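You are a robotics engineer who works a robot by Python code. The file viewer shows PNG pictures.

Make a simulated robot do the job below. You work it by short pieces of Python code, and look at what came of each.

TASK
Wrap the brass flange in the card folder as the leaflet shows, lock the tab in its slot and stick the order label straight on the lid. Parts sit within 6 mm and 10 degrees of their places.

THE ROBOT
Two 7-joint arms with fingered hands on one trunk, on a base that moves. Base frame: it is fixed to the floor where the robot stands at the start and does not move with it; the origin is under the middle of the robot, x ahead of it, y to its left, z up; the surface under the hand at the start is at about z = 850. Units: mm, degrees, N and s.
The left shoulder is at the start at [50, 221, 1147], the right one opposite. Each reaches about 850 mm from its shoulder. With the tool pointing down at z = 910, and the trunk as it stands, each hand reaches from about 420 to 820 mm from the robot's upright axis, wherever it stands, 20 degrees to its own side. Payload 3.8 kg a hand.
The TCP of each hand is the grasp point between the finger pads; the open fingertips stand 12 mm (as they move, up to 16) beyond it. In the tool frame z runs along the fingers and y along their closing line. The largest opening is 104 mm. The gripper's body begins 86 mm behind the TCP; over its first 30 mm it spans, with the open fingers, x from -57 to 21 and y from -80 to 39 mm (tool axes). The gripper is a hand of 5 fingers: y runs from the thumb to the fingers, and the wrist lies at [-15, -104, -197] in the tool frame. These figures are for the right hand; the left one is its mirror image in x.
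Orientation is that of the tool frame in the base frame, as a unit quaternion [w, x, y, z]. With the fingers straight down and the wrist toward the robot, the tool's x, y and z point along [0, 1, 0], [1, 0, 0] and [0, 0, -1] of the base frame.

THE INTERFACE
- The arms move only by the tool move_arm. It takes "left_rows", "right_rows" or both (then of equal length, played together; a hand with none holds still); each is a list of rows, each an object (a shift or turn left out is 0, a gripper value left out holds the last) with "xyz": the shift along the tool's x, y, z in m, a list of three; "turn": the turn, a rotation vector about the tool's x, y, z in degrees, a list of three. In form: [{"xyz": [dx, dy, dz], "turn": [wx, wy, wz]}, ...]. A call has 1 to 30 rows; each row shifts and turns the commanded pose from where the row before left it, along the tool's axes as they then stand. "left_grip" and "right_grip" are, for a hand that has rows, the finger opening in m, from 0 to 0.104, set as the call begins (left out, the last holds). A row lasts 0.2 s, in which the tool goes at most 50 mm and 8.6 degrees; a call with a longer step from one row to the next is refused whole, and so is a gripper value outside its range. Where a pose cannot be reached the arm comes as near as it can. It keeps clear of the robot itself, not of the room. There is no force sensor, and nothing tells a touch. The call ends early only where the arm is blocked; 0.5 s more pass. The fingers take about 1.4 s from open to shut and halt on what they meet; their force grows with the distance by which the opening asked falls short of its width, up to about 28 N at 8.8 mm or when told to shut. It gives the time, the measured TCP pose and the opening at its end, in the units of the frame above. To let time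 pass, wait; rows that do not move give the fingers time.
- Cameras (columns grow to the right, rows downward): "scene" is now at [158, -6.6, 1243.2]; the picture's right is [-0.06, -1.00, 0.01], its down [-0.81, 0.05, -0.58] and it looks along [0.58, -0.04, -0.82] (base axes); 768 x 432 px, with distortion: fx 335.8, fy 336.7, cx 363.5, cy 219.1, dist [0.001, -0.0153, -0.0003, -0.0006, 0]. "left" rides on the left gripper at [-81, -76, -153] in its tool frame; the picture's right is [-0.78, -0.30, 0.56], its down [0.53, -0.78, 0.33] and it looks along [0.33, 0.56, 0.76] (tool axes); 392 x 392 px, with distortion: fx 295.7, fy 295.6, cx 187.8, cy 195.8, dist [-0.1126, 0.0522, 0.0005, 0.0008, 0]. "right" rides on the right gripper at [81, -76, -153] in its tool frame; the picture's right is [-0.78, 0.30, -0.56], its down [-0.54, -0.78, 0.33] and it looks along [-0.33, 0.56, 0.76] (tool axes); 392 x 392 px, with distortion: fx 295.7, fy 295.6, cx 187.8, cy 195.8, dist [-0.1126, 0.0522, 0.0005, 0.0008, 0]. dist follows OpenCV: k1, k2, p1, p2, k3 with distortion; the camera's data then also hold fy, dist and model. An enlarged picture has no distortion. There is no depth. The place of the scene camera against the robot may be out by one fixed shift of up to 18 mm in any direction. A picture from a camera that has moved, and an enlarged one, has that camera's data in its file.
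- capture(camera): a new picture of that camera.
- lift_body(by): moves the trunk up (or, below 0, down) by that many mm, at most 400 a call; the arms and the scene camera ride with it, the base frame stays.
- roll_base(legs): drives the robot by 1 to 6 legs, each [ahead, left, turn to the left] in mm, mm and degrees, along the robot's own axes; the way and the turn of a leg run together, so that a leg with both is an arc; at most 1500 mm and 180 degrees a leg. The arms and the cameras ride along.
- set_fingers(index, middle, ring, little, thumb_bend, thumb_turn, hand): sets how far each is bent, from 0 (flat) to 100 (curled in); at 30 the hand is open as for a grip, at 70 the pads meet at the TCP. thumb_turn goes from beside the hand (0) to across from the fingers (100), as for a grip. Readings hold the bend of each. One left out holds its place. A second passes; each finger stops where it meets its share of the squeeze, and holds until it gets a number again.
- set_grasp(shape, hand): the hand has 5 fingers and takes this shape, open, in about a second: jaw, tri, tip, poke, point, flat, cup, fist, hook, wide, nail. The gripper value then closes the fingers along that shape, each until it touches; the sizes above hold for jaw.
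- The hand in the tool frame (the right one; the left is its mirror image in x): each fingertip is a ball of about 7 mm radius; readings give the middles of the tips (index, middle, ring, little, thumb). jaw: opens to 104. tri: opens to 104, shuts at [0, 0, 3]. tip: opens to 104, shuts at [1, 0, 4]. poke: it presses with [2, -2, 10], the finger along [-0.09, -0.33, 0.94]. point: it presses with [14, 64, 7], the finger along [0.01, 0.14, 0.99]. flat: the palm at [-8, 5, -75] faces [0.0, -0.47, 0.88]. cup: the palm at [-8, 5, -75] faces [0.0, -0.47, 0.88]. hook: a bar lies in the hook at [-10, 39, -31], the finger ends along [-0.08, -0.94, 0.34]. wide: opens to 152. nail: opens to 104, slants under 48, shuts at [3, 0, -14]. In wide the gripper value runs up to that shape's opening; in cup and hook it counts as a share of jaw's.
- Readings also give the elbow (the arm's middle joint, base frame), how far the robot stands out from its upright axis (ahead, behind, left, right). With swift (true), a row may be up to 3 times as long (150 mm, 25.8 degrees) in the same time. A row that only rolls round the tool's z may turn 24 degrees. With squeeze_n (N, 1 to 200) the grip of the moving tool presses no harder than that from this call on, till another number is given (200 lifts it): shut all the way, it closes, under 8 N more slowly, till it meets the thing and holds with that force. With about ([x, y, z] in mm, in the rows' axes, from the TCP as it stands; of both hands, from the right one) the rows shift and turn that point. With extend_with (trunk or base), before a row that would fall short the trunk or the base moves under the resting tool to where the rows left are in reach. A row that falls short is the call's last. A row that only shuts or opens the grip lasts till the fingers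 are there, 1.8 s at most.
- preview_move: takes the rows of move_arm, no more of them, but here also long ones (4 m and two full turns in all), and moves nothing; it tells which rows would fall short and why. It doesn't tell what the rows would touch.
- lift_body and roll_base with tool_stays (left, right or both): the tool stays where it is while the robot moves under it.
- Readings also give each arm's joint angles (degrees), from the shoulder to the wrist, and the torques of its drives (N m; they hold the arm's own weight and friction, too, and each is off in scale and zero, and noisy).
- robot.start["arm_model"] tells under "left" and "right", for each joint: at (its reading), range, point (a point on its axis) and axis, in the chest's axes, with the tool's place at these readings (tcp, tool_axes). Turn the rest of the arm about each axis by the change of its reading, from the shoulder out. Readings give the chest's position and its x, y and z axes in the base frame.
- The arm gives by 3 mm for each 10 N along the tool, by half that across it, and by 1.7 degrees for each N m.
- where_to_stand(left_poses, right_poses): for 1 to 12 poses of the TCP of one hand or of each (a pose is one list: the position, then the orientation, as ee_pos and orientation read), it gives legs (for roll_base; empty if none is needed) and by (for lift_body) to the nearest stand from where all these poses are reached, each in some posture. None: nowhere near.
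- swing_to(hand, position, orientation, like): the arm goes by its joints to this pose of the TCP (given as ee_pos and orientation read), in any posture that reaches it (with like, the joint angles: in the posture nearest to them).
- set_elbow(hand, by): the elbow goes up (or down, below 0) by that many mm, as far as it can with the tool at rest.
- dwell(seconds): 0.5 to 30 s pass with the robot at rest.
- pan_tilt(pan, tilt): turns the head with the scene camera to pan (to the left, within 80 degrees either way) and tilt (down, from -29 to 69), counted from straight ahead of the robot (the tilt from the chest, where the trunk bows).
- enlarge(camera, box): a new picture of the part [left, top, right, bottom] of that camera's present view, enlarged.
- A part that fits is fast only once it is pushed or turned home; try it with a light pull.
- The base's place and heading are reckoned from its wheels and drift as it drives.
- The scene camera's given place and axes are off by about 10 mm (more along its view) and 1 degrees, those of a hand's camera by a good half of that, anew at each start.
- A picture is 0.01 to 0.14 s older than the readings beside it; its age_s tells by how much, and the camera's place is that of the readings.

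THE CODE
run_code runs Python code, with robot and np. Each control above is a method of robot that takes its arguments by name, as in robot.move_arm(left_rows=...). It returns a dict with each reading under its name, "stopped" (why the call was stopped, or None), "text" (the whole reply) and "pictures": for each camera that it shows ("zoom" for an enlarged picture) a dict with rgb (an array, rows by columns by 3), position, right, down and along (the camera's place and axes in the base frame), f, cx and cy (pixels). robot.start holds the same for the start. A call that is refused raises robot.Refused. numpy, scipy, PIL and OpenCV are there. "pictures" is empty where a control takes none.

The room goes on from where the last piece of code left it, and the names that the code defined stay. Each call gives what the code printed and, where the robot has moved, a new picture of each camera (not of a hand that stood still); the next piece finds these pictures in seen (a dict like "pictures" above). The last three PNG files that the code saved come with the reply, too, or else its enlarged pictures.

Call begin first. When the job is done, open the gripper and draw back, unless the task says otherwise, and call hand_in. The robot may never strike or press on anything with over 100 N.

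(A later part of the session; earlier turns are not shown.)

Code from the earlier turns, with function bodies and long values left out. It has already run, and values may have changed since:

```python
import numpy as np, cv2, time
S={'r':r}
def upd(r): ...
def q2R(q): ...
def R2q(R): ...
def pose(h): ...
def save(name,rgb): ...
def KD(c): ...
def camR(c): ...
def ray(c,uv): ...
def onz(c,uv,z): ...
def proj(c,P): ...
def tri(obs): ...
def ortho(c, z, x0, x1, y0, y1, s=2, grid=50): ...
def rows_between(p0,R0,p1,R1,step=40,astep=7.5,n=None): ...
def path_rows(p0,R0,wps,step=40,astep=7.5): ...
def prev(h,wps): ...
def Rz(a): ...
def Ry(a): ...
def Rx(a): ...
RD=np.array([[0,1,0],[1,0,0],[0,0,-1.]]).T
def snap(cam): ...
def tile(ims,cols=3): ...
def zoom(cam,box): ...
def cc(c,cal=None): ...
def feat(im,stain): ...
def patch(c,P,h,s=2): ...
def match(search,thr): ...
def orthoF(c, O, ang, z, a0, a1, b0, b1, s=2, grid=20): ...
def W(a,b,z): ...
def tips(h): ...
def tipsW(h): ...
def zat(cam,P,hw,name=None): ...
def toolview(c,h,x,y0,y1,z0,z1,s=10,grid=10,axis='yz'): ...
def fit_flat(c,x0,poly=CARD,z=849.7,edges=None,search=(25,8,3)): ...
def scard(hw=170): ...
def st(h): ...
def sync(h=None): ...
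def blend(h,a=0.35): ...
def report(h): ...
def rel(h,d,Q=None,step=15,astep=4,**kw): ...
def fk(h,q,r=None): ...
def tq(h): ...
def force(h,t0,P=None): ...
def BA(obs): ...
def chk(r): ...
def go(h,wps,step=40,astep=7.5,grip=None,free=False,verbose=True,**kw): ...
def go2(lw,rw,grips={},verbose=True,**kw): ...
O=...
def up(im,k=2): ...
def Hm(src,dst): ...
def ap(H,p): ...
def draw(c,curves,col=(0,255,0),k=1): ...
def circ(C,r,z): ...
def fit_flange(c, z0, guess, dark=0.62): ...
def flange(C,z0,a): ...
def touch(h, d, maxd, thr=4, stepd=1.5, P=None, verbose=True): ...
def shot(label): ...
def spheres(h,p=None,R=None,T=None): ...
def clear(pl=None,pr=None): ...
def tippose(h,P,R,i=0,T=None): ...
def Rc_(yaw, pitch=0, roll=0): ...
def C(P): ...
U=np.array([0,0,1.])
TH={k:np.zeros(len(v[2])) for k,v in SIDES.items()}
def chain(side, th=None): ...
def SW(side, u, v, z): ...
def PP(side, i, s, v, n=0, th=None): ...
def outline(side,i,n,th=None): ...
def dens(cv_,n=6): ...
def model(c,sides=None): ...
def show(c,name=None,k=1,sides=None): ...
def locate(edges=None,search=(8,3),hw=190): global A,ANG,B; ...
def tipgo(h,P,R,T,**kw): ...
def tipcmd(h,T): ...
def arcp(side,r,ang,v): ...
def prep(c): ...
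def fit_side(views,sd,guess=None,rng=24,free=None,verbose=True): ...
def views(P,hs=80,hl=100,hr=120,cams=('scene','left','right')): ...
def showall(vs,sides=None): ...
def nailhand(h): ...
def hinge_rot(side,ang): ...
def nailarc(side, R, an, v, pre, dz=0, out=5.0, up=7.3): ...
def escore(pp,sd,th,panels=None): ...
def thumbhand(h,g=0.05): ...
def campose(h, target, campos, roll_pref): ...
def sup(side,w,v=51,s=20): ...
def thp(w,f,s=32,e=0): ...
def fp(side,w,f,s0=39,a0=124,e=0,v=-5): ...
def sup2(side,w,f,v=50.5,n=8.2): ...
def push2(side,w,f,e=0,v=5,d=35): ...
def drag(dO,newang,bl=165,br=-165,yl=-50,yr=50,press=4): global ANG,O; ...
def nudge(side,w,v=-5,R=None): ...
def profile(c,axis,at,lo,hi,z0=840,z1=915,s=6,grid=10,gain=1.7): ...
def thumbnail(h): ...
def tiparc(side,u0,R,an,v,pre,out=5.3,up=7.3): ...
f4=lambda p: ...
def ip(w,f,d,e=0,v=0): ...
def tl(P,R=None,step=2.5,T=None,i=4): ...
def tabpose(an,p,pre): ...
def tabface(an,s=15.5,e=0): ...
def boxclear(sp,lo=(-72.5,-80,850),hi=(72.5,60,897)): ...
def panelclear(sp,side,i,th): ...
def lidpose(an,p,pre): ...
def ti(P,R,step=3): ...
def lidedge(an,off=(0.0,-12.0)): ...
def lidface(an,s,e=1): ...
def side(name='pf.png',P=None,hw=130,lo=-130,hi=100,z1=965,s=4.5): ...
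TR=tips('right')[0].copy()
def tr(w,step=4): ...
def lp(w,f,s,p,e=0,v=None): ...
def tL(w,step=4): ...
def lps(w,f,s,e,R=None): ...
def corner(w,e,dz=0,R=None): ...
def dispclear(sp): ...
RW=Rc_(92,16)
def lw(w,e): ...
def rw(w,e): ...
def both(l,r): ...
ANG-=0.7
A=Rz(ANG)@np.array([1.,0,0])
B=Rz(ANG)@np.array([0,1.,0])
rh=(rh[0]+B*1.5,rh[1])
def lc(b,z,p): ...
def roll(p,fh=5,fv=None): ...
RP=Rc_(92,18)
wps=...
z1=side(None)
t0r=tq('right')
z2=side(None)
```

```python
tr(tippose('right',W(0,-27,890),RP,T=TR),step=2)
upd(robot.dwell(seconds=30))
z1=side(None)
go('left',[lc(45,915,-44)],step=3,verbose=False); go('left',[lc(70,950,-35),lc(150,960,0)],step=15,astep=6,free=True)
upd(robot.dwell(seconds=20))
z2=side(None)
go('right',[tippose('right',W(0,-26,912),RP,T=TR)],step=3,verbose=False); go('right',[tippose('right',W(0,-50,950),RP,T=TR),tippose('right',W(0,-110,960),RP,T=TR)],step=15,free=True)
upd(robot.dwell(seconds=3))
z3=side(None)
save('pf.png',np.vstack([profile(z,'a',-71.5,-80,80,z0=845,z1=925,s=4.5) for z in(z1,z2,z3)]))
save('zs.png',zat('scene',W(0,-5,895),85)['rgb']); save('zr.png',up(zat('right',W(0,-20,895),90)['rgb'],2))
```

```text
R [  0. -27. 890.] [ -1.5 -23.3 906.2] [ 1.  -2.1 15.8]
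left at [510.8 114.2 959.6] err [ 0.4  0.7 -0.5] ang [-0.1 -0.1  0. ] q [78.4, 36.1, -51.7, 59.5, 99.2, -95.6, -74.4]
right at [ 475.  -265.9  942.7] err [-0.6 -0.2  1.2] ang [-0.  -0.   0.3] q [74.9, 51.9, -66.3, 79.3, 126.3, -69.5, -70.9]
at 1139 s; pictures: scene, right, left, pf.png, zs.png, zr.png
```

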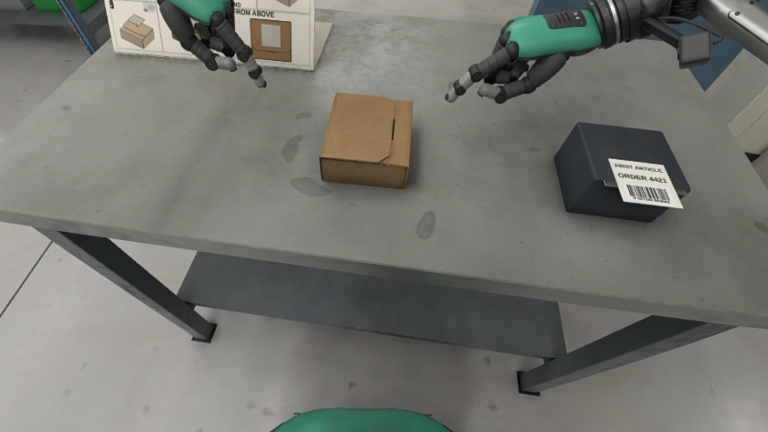

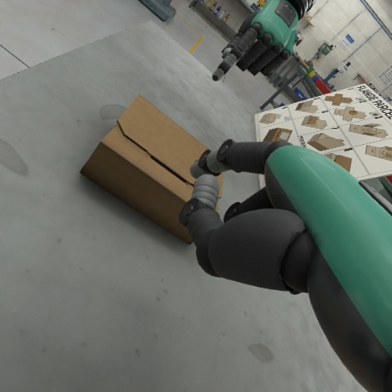

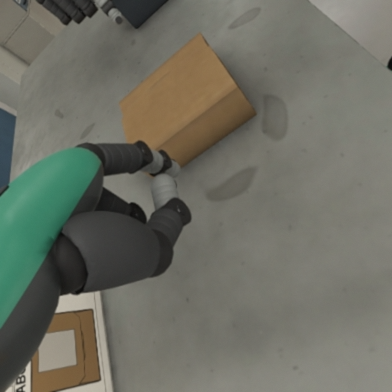

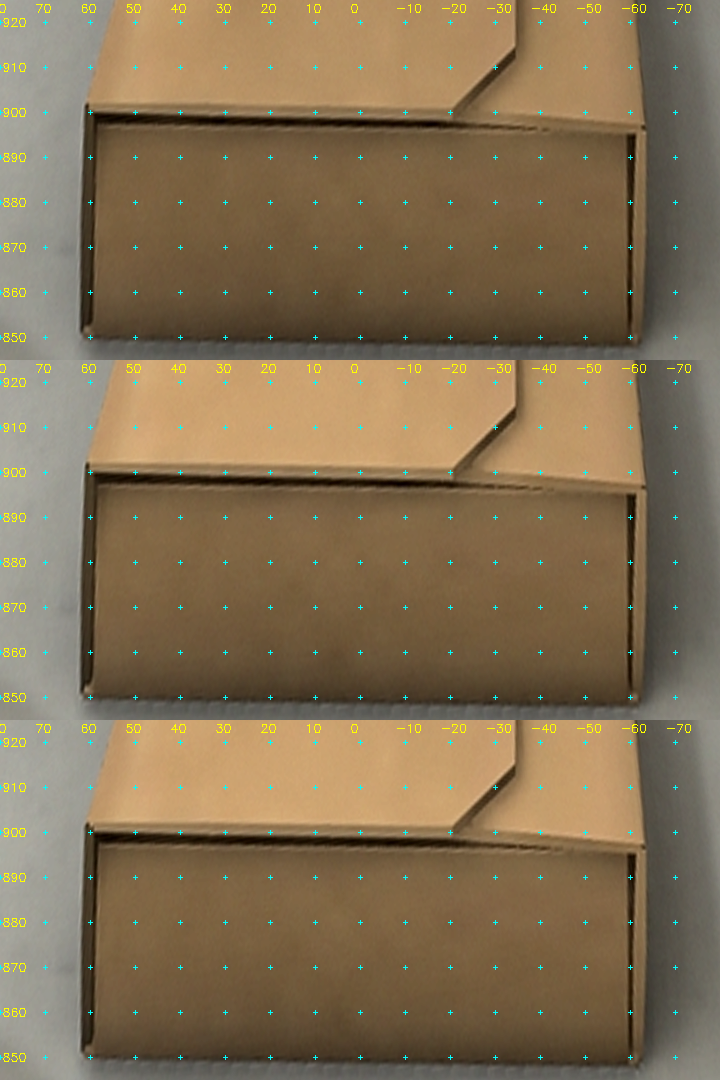

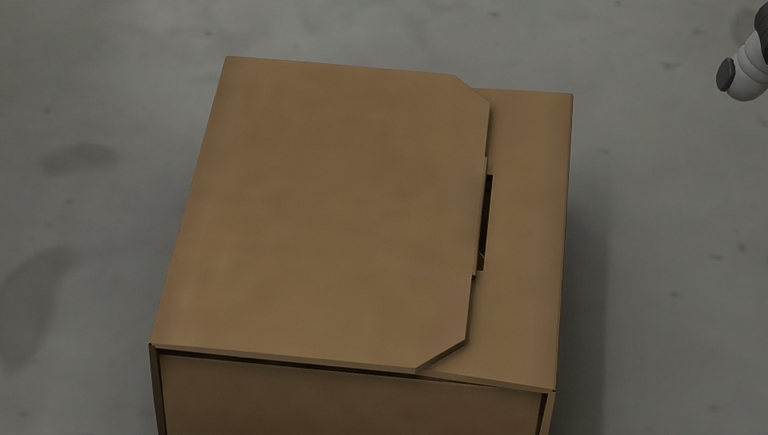

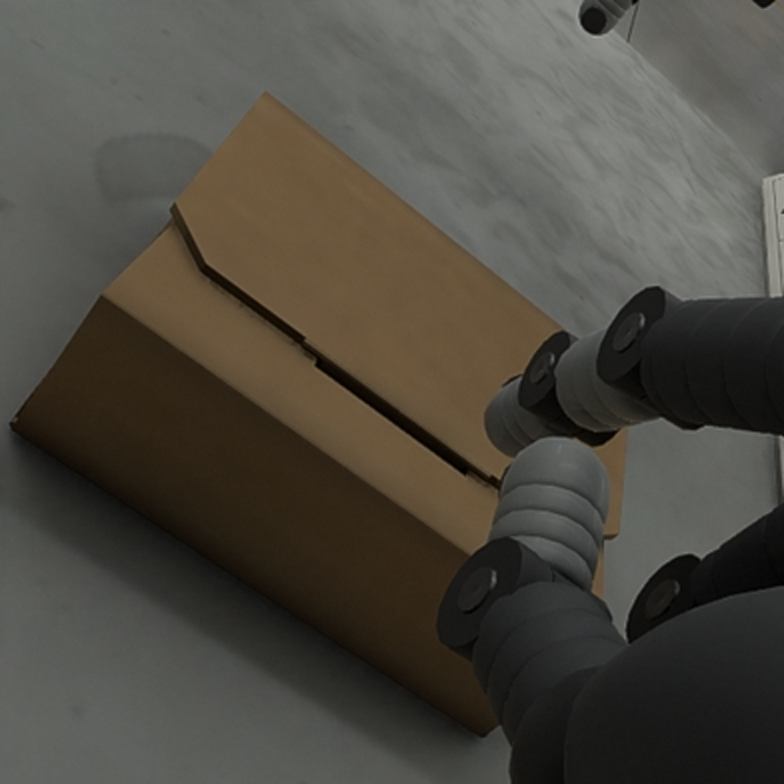

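```python
go('left',[lc(260,980,0)],step=25,free=True)
upd(robot.pan_tilt(pan=15,tilt=30))
c=snap('scene'); save('s.png',c['rgb'])
```

```text
left at [521.2 223.8 981.6] err [0.  0.8 1.5] ang [ 0.1  0.1 -0.1] q [86.2, 36.5, -50.5, 38.6, 96.0, -105.8, -90.8]
at 1142 s; pictures: scene, left, s.png
```

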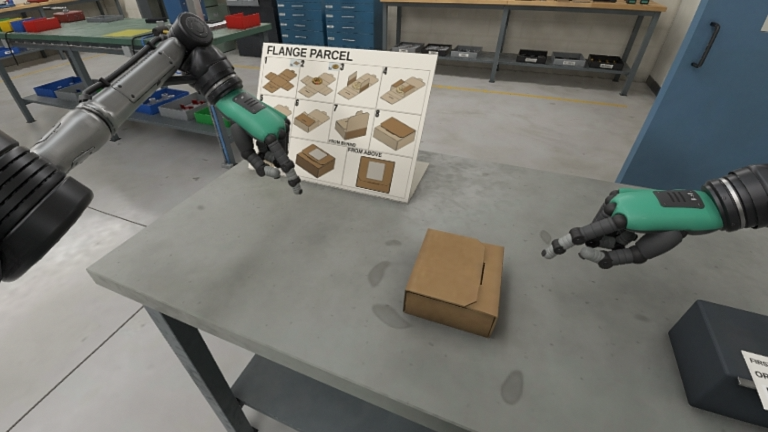

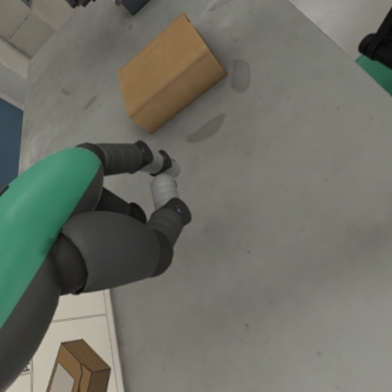

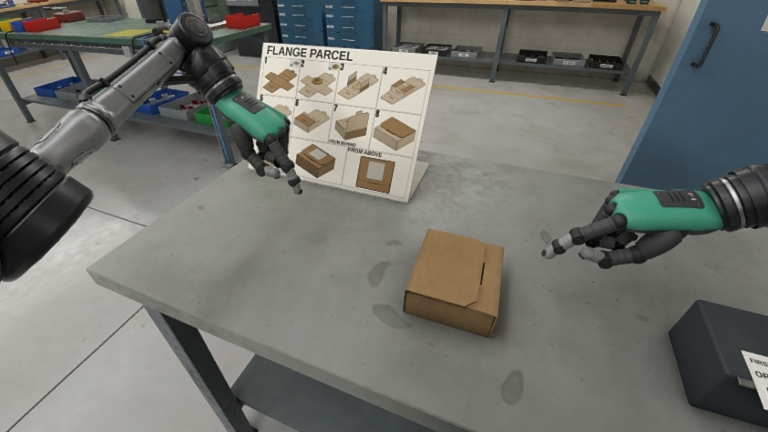

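```python
z=zoom('scene',[290,125,430,204]); save('l1.png',z['rgb'])
z=zoom('scene',[320,100,430,162]); save('l2.png',z['rgb'])
upd(robot.pan_tilt(pan=-40,tilt=48))
z=zat('scene',np.array([370,-440,915.]),80); save('l3.png',z['rgb']); zl=z
```

```text
at 1144 s; pictures: scene, l1.png, l2.png, l3.png
```

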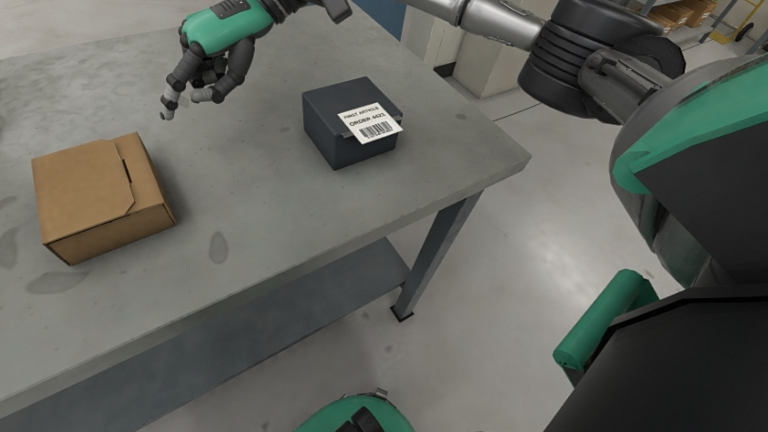

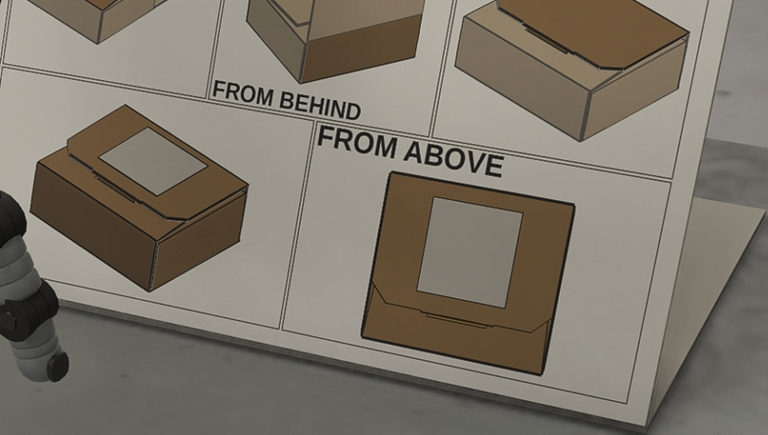

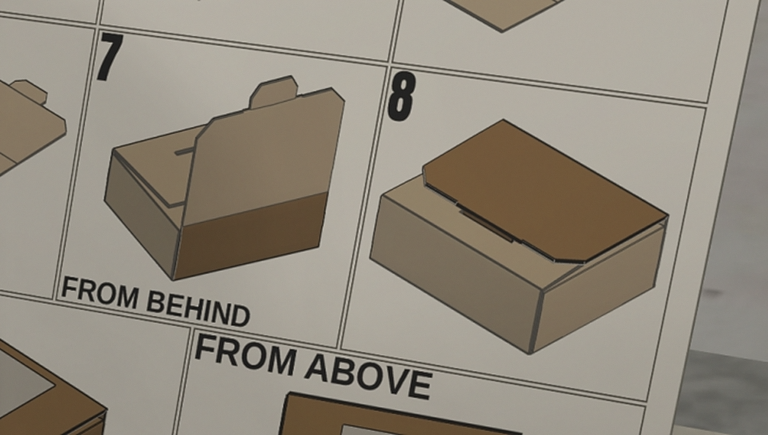

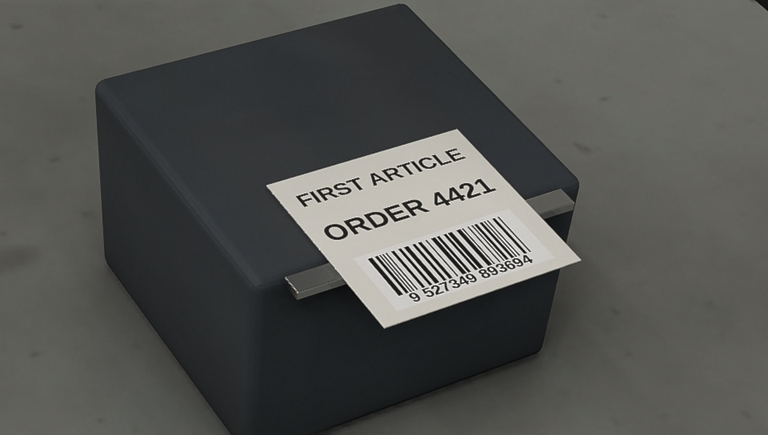

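```python
upd(robot.pan_tilt(pan=0,tilt=48))
def Rw(yaw,pitch=0,roll=0): return Rz(yaw)@Rx(roll)@Ry(-pitch)@RD
def P7(p,R): return [float(x) for x in p]+[float(x) for x in R2q(R)]
pk=(np.array([331,-435,926.]),Rw(-8,80))
for name,pl in[('asis',(W(0,-9,925),Rc_(90,65))),('turned',(np.array([391,-230,922.]),Rw(-8,70))),('t45',(np.array([420,-150,925.]),Rw(30,65)))]:
    for ps in([pk],[pl],[pk,pl]):
        try:
            r=robot.where_to_stand(right_poses=[P7(*p) for p in ps]); print(name,len(ps),r['text'][:200])
        except Exception as e: print(name,e)
for j in robot.start['arm_model']['right']['joints'] if 'joints' in robot.start['arm_model']['right'] else []: print(j['range'])
print(robot.start['arm_model']['right'] if 'joints' not in robot.start['arm_model']['right'] else '')
print({k:v for k,v in S['r'].items() if k not in('pictures','text')})
```

```text
asis 1 legs: []
by: 0.0
asis 1 legs: []
by: -100.0
asis 2 legs: [[75.0, 0.0, 0.0]]
by: 0.0
turned 1 legs: []
by: 0.0
turned 1 legs: []
by: 0.0
turned 2 legs: []
by: 0.0
t45 1 legs: []
by: 0.0
t45 1 legs: []
by: 0.0
t45 2 legs: []
by: 0.0
{'at': [36.63, 69.71, 13.14, 115.04, 73.24, -101.92, 19.41], 'range': [[-66.0, 170.0], [-23.0, 147.0], [-147.0, 147.0], [2.0, 144.0], [-164.0, 164.0], [-115.0, 115.0], [-172.0, 172.0]], 'point': [[39.7, -152.0, 0.2], [39.7, -221.0, 0.2], [57.8, -303.2, -24.1], [119.5, -497.2, -58.7], [186.2, -489.2, 27.1], [298.9, -416.6, 205.4], [337.8, -416.6, 166.6]], 'axis': [[0.0, -1.0, 0.0001], [-0.8024, 0.0, -0.5968], [0.2069, -0.938, -0.2782], [-0.7275, -0.3376, 0.5973], [0.5051, 0.3256, 0.7993], [0.2349, -0.943, 0.2357], [0.7083, -0.0001, -0.7059]], 'slides': [False, False, False, False, False, False, False], 'tcp': [430.0, -401.6, 24.8], 'tool_axes': [[-0.0003, 1.0, -0.0004], [0.99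, 0.0004, 0.1409], [0.1409, -0.0004, -0.99]]}
{'stopped': None, 'clock': 1145.2, 'left_ee_pos': [521.2, 224.0, 982.0], 'left_orientation': [0.0, 0.999, -0.05, -0.002], 'left_finger_gap': 0.0, 'left_shape': 'point', 'left_bend': [28.0, 100.0, 100.0, 100.0, 97.0, 87.0], 'left_fingertips': [[-13.7, 62.6, 0.0], [10.3, -6.9, -56.9], [25.5, -10.2, -63.6], [37.3, -9.6, -66.9], [-18.1, 30.1, -26.8]], 'left_joint angles': [86.3, 36.4, -50.4, 38.5, 96.0, -105.9, -90.8], 'left_joint torques': [23.67, 0.08, 4.62, 5.63, 0.91, 0.19, -0.11], 'left_elbow': [223.2, 273.0, 1127.6], 'right_ee_pos': [475.0, -265.8, 942.7], 'right_orientation': [0.005, 0.029, 0.987, 0.156], 'right_finger_gap': 0.1, 'right_shape': 'point', 'right_bend': [29.0, 100.0, 100.0, 100.0, 97.0, 87.0], 'right_fingertips': [[13.4, 63.2, 0.1], [-9.0, -6.7, -56.8], [-25.9, -10.3, -61.8], [-36.6, -10.4, -67.3], [16.9, 29.7, -27.3]], 'right_joint angles': [74.9, 51.9, -66.3, 79.3, 126.3, -69.5, -70.9], 'right_joint torques': [15.66, 2.85, 8.01, 1.87, 0.87, 0.34, 0.1], 'right_elbow': [168.5, -533.0, 1089.4], 'trunk travel left (down, up)': [-233.0, 223.0], 'robot x, y, heading': [-65.1, -103.1, 0.0], 'stands out': [657.0, 380.0, 481.0, 506.0], 'chest position': [-61.7, -101.4, 1159.7], 'chest axes': [[0.9913, -0.0002, -0.1316], [0.0002, 1.0, 0.0], [0.1316, 0.0, 0.9913]], 'head pan, tilt': [0.1, 48.1]}
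at 1145 s; pictures: scene
```

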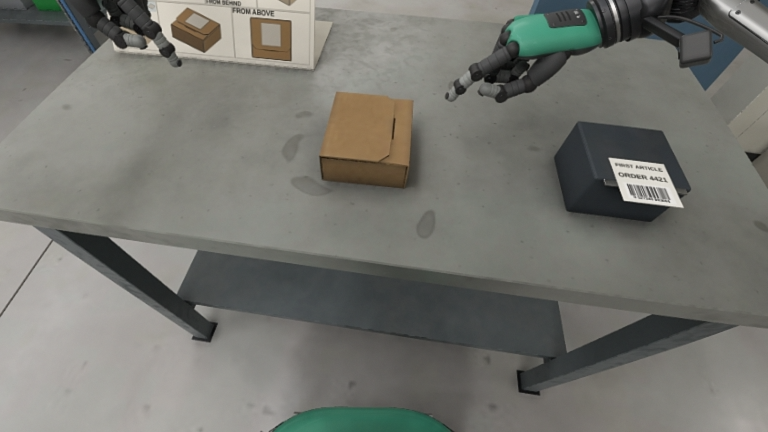

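```python
O[:2]+=(A*-0.4+B*-0.5)[:2]; ANG-=0.5; A=Rz(ANG)@np.array([1.,0,0]); B=Rz(ANG)@np.array([0,1.,0])
go('right',[(W(0,-120,1010),Rc_(90,5))],step=25,free=True)
upd(robot.set_grasp(shape='wide',hand='right')); upd(robot.dwell(seconds=1.5)); print(tips('right'))
chk(robot.move_arm(right_rows=[{}],right_grip=0.124)); upd(robot.dwell(seconds=1)); print(tips('right'))
chk(robot.move_arm(right_rows=[{}],right_grip=0.152)); upd(robot.dwell(seconds=1)); print(tips('right'))
TH['lid']=np.array([91,89,94.]); TH['slot']=np.array([88,89.])
z=side(); show(z,'zs.png')
```

```text
right at [ 463.3 -217.2 1010. ] err [0.2 0.5 0. ] ang [-0.4 -0.  -0.2] q [89.2, 47.5, -71.9, 88.0, 113.4, -71.8, -46.6]
[[  6.1  81.7 -13.9]
 [-11.4  82.9 -13.4]
 [-27.6  82.5 -16.8]
 [-46.3  78.1 -37.9]
 [  0.  -84.5 -14.4]]
[[  5.9  68.4  -2.8]
 [-11.7  69.1  -2. ]
 [-28.2  69.9  -6.4]
 [-42.5  66.8 -26.2]
 [  0.4 -69.6  -3.5]]
[[  5.8  83.3 -14.3]
 [-10.9  82.8 -13. ]
 [-28.2  82.4 -17.2]
 [-46.2  78.1 -38.2]
 [ -0.3 -83.7 -15.9]]
at 1153 s; pictures: scene, right, pf.png, zs.png
```

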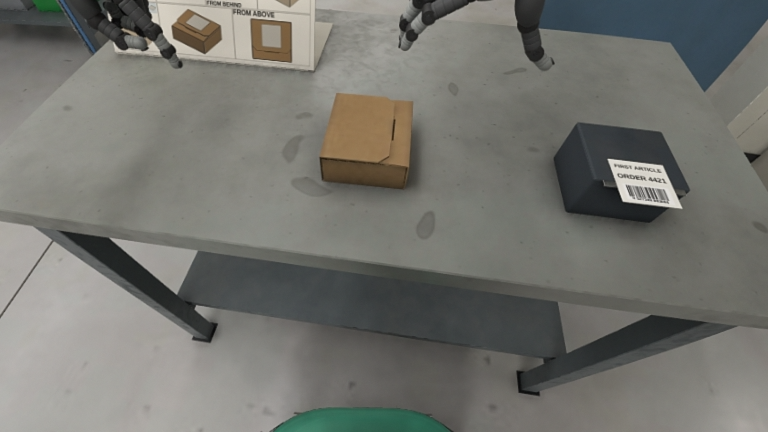

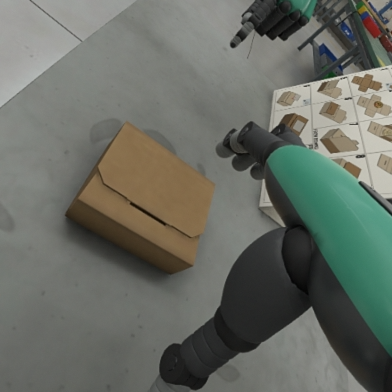

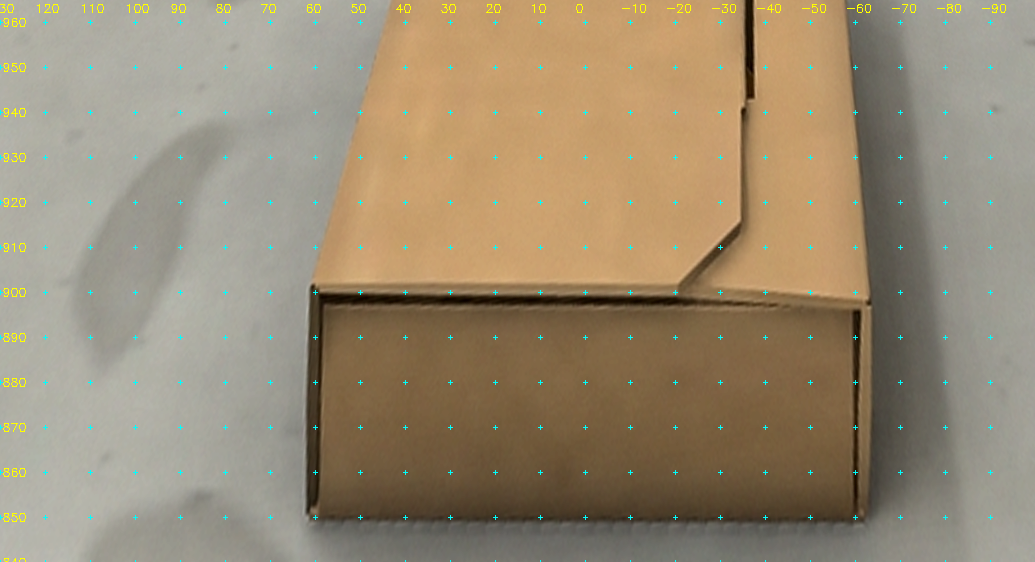

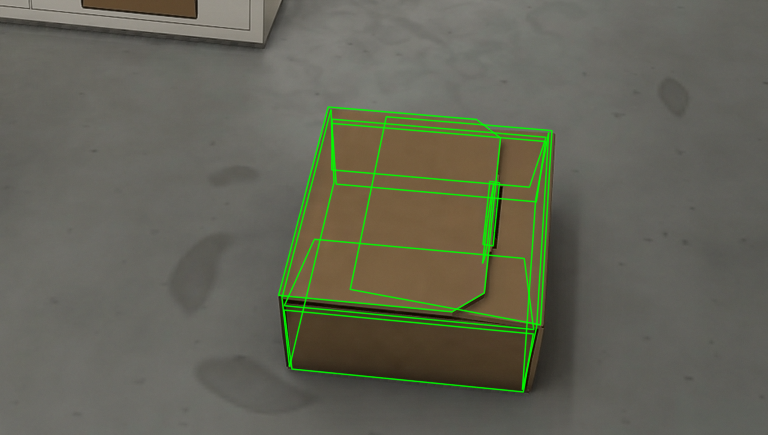

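```python
Rg=Rc_(90,0); pg=W(-5,-1,886)
A1=-98; O1=np.array([392,-190,O[2]])
def carry(k):
    Q=Rz(k*(A1-ANG)); c=O+k*(O1-O); return (c+Q@(pg-O),Q@Rg)
print(prev('right',[(pg+U*70,Rg),(pg,Rg)]+[carry(k) for k in(.25,.5,.75,1)]+[(carry(1)[0]+U*70,carry(1)[1])])['text'])
print(clear(None,(pg,Rg))[0])
go('right',[(pg+U*70,Rg),(pg+U*25,Rg)],step=20,free=True); go('right',[(pg,Rg)],step=6)
chk(robot.move_arm(right_rows=[{}],right_grip=0.118,squeeze_n=10)); upd(robot.dwell(seconds=1)); print(tips('right'),S['r']['right_finger_gap'])
z=side()
```

```text
every row is in reach
right fingertips at the last pose, as now bent (base frame): [[474.0, -191.0, 970.0], [471.0, -208.0, 969.0], [469.0, -225.0, 973.0], [462.0, -242.0, 994.0], [308.0, -174.0, 972.0]]
182.0
right at [470.5 -98.3 912. ] err [-0.3  0.5  1. ] ang [ 0.5  0.2 -0. ] q [85.4, 29.0, -80.9, 80.1, 101.9, -60.9, -39.4]
right at [470.9 -99.1 885.6] err [ 0.1 -0.3 -0.4] ang [-0.  -0.1 -0. ] q [83.1, 28.3, -81.6, 78.9, 100.4, -59.3, -40.7]
[[  5.8  69.4  -1.4]
 [-11.   66.1  -0.4]
 [-27.8  65.7  -3.7]
 [-43.5  58.2 -20.4]
 [  0.6 -68.9  -3.9]] 120.2
at 1159 s; pictures: scene, right, pf.png
```

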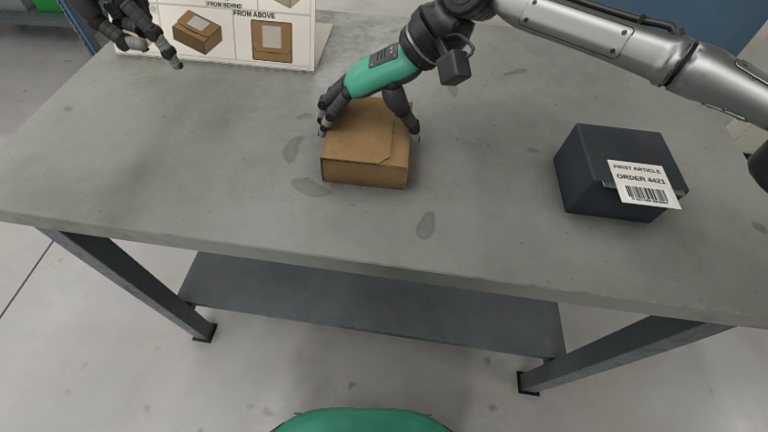

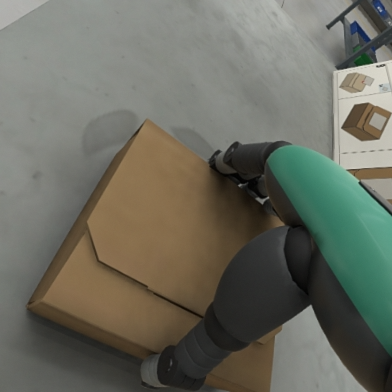

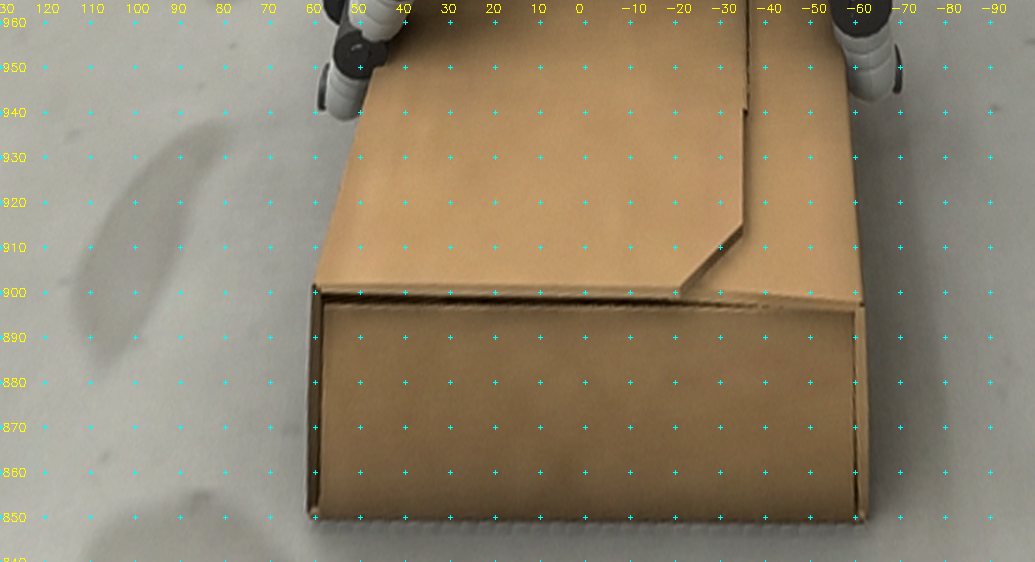

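```python
chk(robot.move_arm(right_rows=[{}],right_grip=0.114,squeeze_n=12))
go('right',[carry(k) for k in np.linspace(0.1,1,10)],step=8,astep=3.2)
print(tips('right'),S['r']['right_finger_gap'])
```

```text
right at [ 393.1 -185.4  887.8] err [ 1.4 -0.5  1.8] ang [-0.  -0.6  0.8] q [83.9, 44.1, -89.4, 124.4, 39.2, -87.1, 89.4]
[[  6.6  67.   -1.7]
 [ -9.7  64.9  -0.3]
 [-27.1  65.4  -2.4]
 [-43.1  56.4 -18.9]
 [ -0.1 -70.1  -4.7]] 119.1
at 1166 s; pictures: scene, right
```

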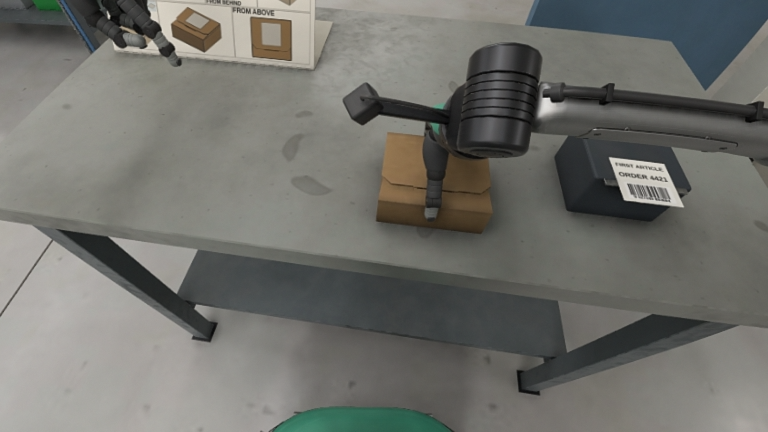

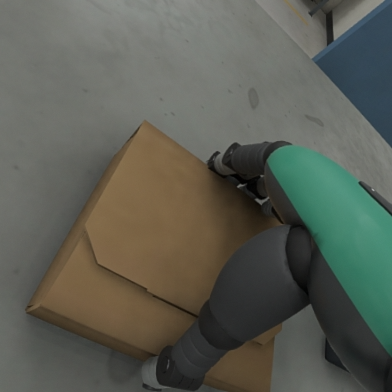

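```python
chk(robot.move_arm(right_rows=[{}],right_grip=0.152)); upd(robot.dwell(seconds=0.7))
rel('right',U*90,step=12,free=True)
O[:2]=O1[:2]+[1,-0.5]; ANG=A1+0.8; A=Rz(ANG)@np.array([1.,0,0]); B=Rz(ANG)@np.array([0,1.,0])
upd(robot.set_grasp(shape='tip',hand='right')); upd(robot.dwell(seconds=1.5))
for g in(0.0,0.01,0.03):
    chk(robot.move_arm(right_rows=[{}],right_grip=g)); upd(robot.dwell(seconds=1)); print(g,tips('right').tolist(),S['r']['right_finger_gap'])
wps=[(np.array([400,-300,1030.]),Rw(-8,30)),(np.array([340,-400,1010.]),Rw(-8,60)),(np.array([285,-428,950.]),Rw(-8,80)),(np.array([285,-428,928.]),Rw(-8,80)),(np.array([331,-435,926.]),Rw(-8,80))]
print(prev('right',wps)['text'])
def tableclear(sp):
    Q=(sp[:,:3]-np.array([273,-100,0]))@Rz(-8); lo=np.array([0,-560,810]); hi=np.array([700,700,850])
    return round((np.linalg.norm(np.maximum(0,np.maximum(lo-Q,Q-hi)),axis=1)-sp[:,3]).min(),1)
for w in wps: sp=spheres('right',*w); print(tableclear(sp),dispclear(sp))
```

```text
right at [ 391.7 -185.3  975.2] err [-0.  -0.4 -0.8] ang [ 0.  0. -0.] q [91.2, 43.8, -80.8, 125.6, 51.8, -94.8, 85.6]
0.0 [[2.9, 1.5, 3.5], [-9.2, -4.6, -54.6], [-24.6, -5.6, -61.2], [-35.8, -6.5, -66.9], [-1.4, -9.1, 2.5]] 0.0
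0.01 [[1.4, 11.7, 4.0], [-8.4, -2.8, -46.5], [-25.2, -6.9, -56.0], [-36.8, -7.4, -62.2], [0.0, -11.9, 2.4]] 9.9
0.03 [[-1.1, 22.2, 3.8], [-8.4, -2.8, -46.5], [-25.2, -6.9, -56.0], [-36.8, -7.4, -62.2], [0.2, -22.8, 3.5]] 29.2
right hand would fall short: row 1, 2, 3, 4, 5 (row 1: joint 4 at its end (1 is at the shoulder); short by 26.0 mm and 6.0 degrees; another posture of the arm reaches the last pose; with extend_with the robot looks for a place from which the rows are in reach)
right fingertips at the last pose, as now bent (base frame): [[339.0, -436.0, 947.0], [284.0, -438.0, 931.0], [272.0, -452.0, 929.0], [264.0, -463.0, 929.0], [330.0, -435.0, 903.0]]
154.6 109.1
127.5 51.5
65.9 26.0
43.9 26.0
20.9 -11.0
at 1182 s; pictures: scene, right
```

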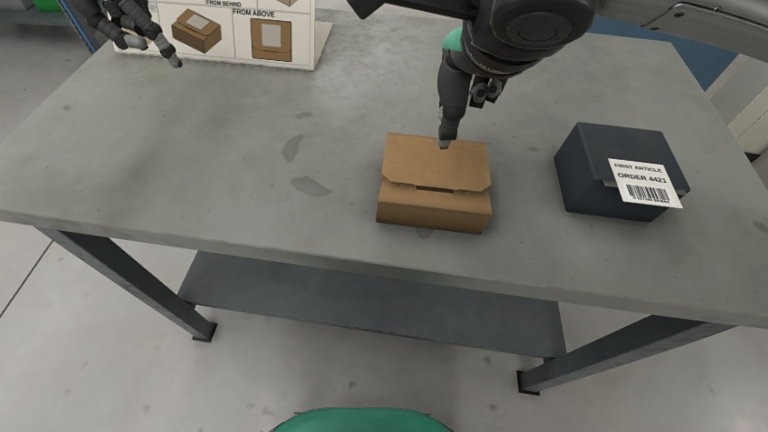

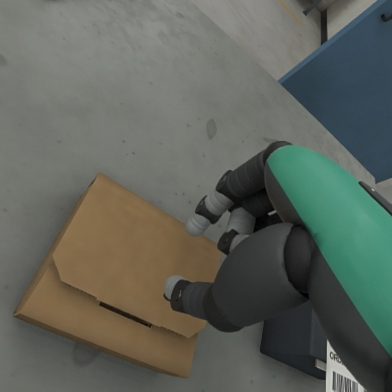

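```python
ims=[]
for p in(80,-80):
    upd(robot.pan_tilt(pan=p,tilt=45)); ims.append(snap('scene')['rgb'])
upd(robot.pan_tilt(pan=-8,tilt=42))
save('s.png',np.vstack(ims))
```

```text
at 1189 s; pictures: scene, s.png
```

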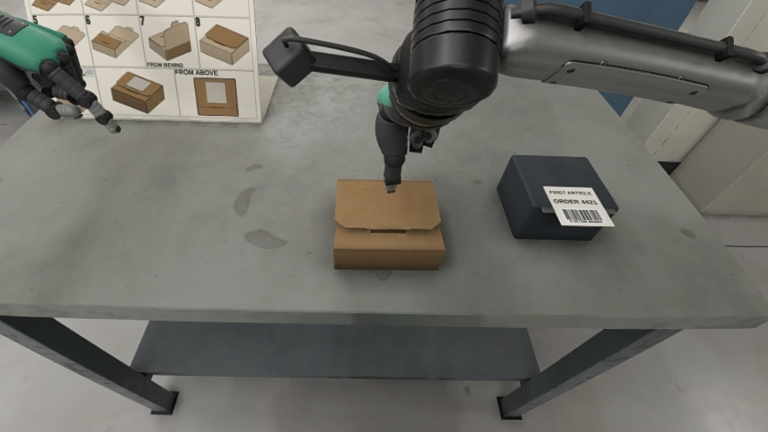

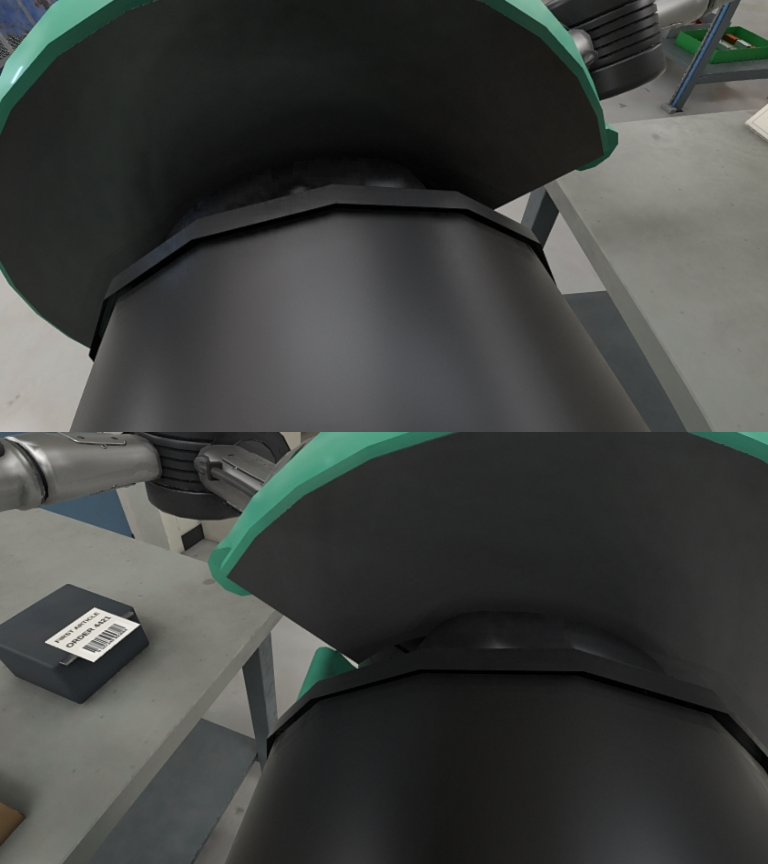

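```python
r=robot.roll_base(legs=[[-120,-30,0]]); upd(r); print(r['stopped'],r['robot x, y, heading']); sync()
wps=[(np.array([320,-260,1000.]),Rw(-8,25)),(np.array([300,-350,985.]),Rw(-8,55)),(np.array([280,-428,950.]),Rw(-8,80)),(np.array([280,-428,928.]),Rw(-8,80)),(np.array([331,-435,926.]),Rw(-8,80))]
print(prev('right',wps+[(np.array([320,-435,960.]),Rw(-8,80)),(np.array([380,-190,960.]),Rw(-8,68)),(np.array([385,-190,922.]),Rw(-8,68))])['text'])
for w in wps: sp=spheres('right',*w); print(tableclear(sp),dispclear(sp))
```

```text
None [-192.5, -133.0, -0.0]
every row is in reach
right fingertips at the last pose, as now bent (base frame): [[397.0, -192.0, 941.0], [339.0, -193.0, 937.0], [327.0, -207.0, 937.0], [320.0, -218.0, 938.0], [379.0, -189.0, 900.0]]
126.2 117.0
103.3 48.7
65.9 31.0
43.9 30.9
20.9 -11.0
at 1191 s; pictures: scene, right, left
```

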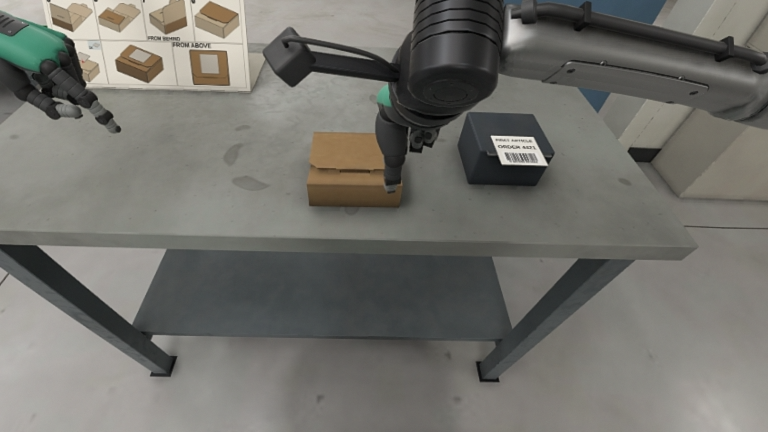

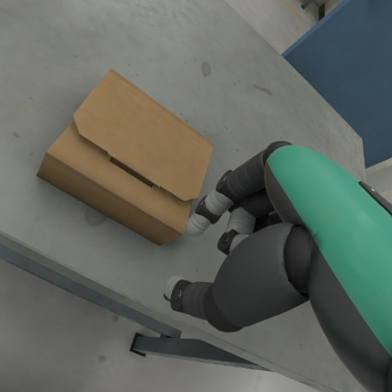

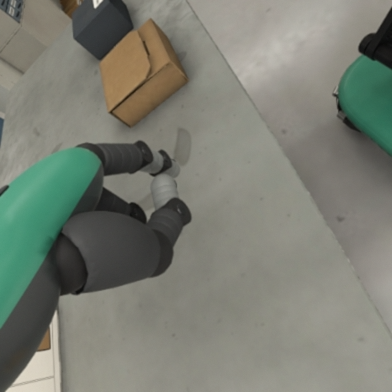

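```python
go('right',wps[:2]+[(np.array([265,-426,945.]),Rw(-8,80))],step=25,astep=6,free=True)
Lc=np.array([354,-438,925.7])
zs=zat('scene',Lc,55); zr=zat('right',Lc,110)
save('zs.png',zs['rgb']); save('zr.png',up(zr['rgb'],2))
Lq=np.array([[393.2,-408.4,925.7],[383.8,-477.9,925.7],[314.6,-468.3,925.7],[324.0,-398.8,925.7]])
print(np.round(proj(cc(zs),Lq),1)); print(np.round(proj(cc(zr),Lq)*2,1))
```

```text
right at [ 265.8 -428.7  945.1] err [ 0.8 -2.7  0.1] ang [-0.  -0.3  0.2] q [65.7, 75.4, -115.1, 122.9, -76.5, -95.1, 130.8]
[[198.7 122.9]
 [495.2 131.1]
 [598.1 328.6]
 [275.3 320.2]]
[[255.6 322.2]
 [469.3 429.1]
 [581.6 448.3]
 [321.1 313.8]]
at 1194 s; pictures: scene, right, zs.png, zr.png
```

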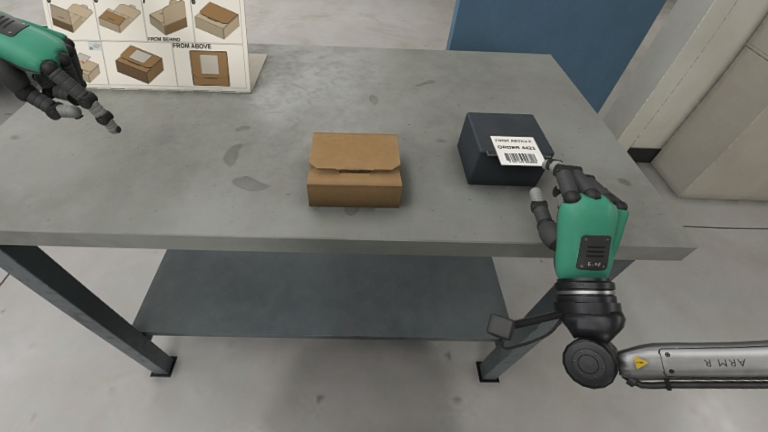

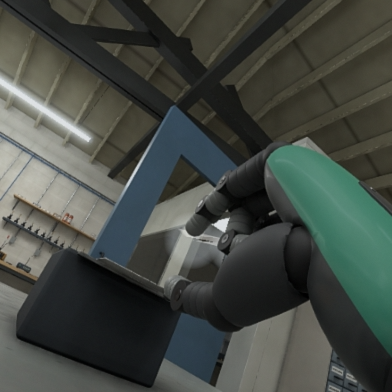

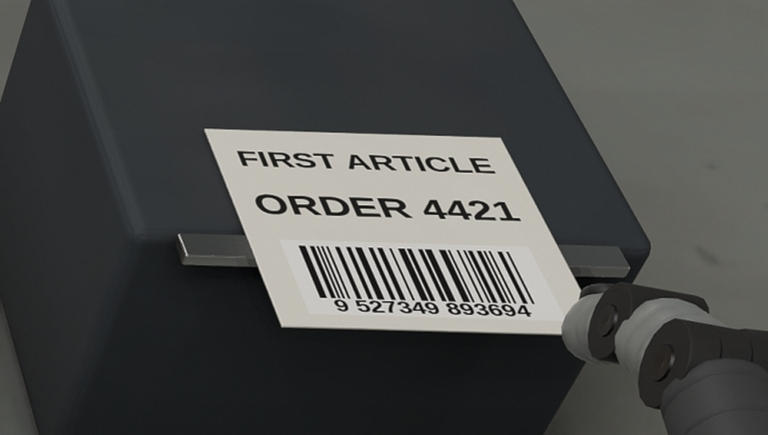

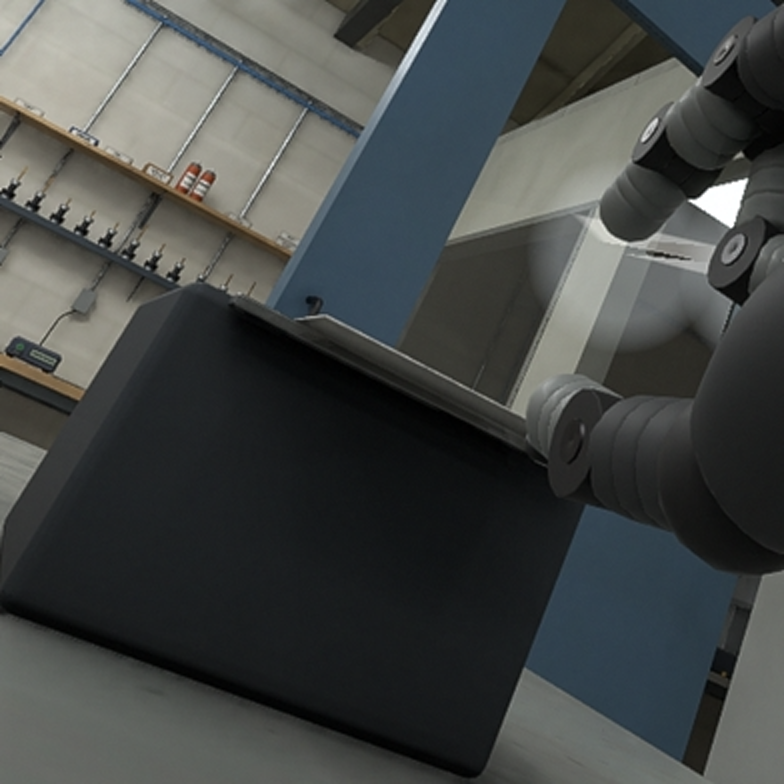

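```python
for uv in[(205,128.5),(500.5,138),(282,327),(178,234),(184,260),(629,266)]:
    print(uv,np.round(onz(cc(zs),uv,925.7),1))
print(tri([(cc(zs),(282,327)),(cc(zr),(325/2,314/2))]))
print(tri([(cc(zs),(184,261)),(cc(zr),(243/2,297/2))]))
```

```text
(205, 128.5) [ 390.9 -409.1  925.7]
(500.5, 138) [ 381.1 -477.9  925.7]
(282, 327) [ 321.7 -399.4  925.7]
(178, 234) [ 354.1 -388.3  925.7]
(184, 260) [ 345.3 -386.4  925.7]
(629, 266) [ 333.9 -485.5  925.7]
(array([ 321.61, -399.  ,  925.79]), [0.2561750358050446, 0.25617503580505957])
(array([ 347.03, -388.3 ,  923.94]), [0.6087497363648647, 0.6087497363649221])
at 1194 s; pictures: none, as the robot has not moved
```

```python
H=np.array([np.cos(np.radians(-8)),np.sin(np.radians(-8)),0]); Em=np.array([316.8,-433.8,925.8])
Rk=Rw(-8,85); pk=Em+H*6.8+U*0.2
go('right',[(pk-H*40,Rk)],step=10,astep=3,grip=0.018,free=True); upd(robot.dwell(seconds=0.8))
go('right',[(pk-H*15,Rk)],step=8,free=True)
go('right',[(pk,Rk)],step=4); print(np.round(tipsW('right')[[0,4]],1),tips('right')[[0,4]])
zs=zat('scene',Lc,55); zr=zat('right',Em,90)
save('zs.png',zs['rgb']); save('zr.png',up(zr['rgb'],2))
```

```text
right at [ 283.5 -429.4  924.8] err [-0.4 -0.2 -1.2] ang [ 0.1 -0.   0.1] q [63.5, 68.6, -114.1, 113.1, -77.8, -99.3, 134.2]
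right at [ 308.1 -432.3  926.1] err [-0.6  0.4  0.1] ang [0.1 0.1 0.2] q [64.5, 67.1, -112.1, 109.8, -75.7, -96.5, 135.6]
right at [ 323.8 -434.8  926.2] err [ 0.3 -0.1  0.2] ang [ 0.  -0.1 -0.2] q [64.7, 65.5, -110.9, 107.0, -74.5, -95.4, 136.4]
[[ 329.  -435.   941.3]
 [ 325.  -434.8  909.7]] [[  0.6  15.5   3.9]
 [  0.2 -16.3   2.6]]
at 1199 s; pictures: scene, right, zs.png, zr.png
```

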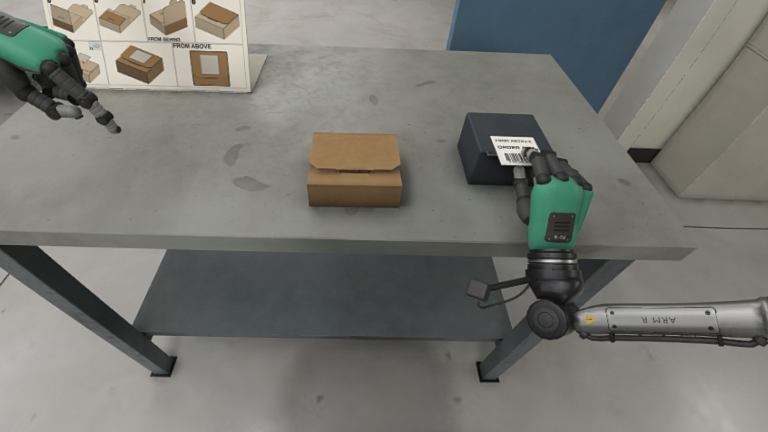

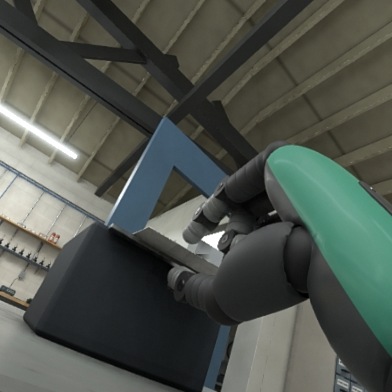

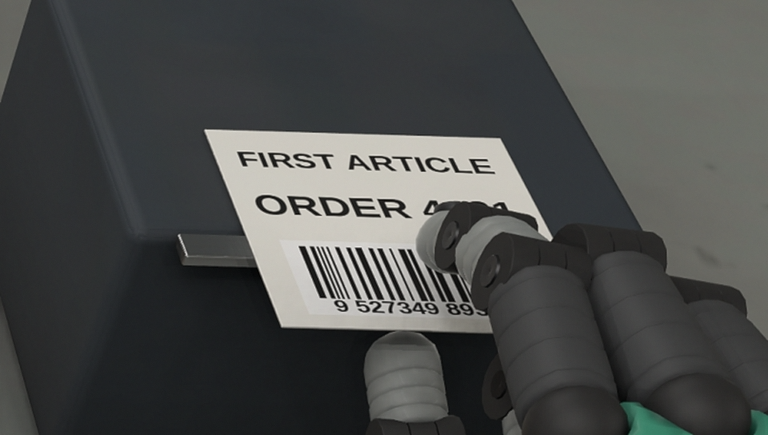

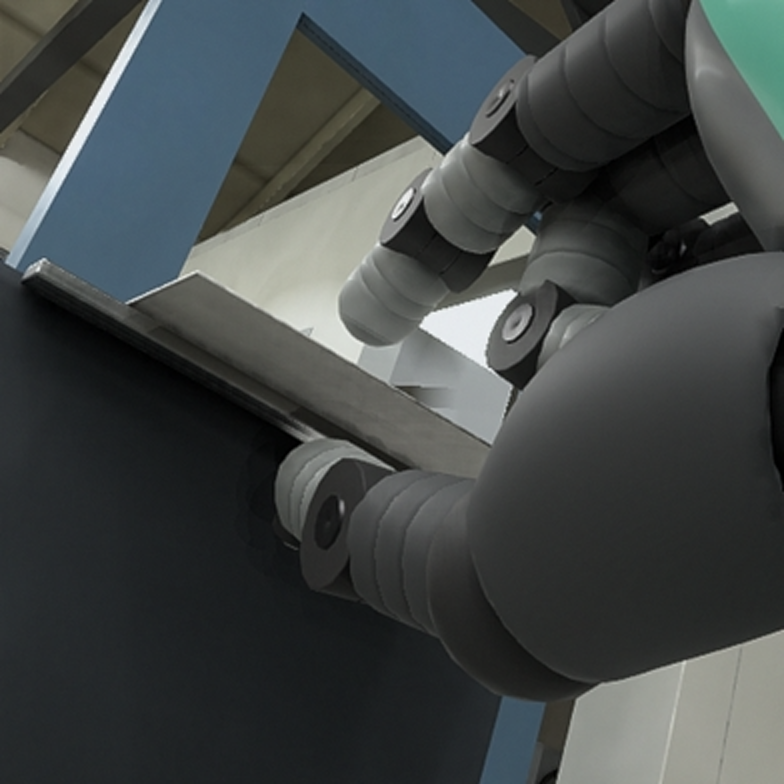

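```python
rel('right',H*2+U*0.3,step=2,verbose=False); t0r=tq('right')
chk(robot.move_arm(right_rows=[{}],right_grip=0.0,squeeze_n=8)); upd(robot.dwell(seconds=1))
print(np.round(tipsW('right')[[0,4]],1),tips('right')[[0,4]],S['r']['right_finger_gap'],np.round(force('right',t0r),1))
zs=zat('scene',Lc,55); zr=zat('right',Em,90)
save('zs.png',zs['rgb']); save('zr.png',up(zr['rgb'],2))
```

```text
[[ 332.  -432.9  930. ]
 [ 328.4 -435.1  920. ]] [[ 3.3  4.7  4. ]
 [ 0.6 -5.6  1.6]] 0.0 [ 1.  -1.3  0. ]
at 1202 s; pictures: scene, right, zs.png, zr.png
```

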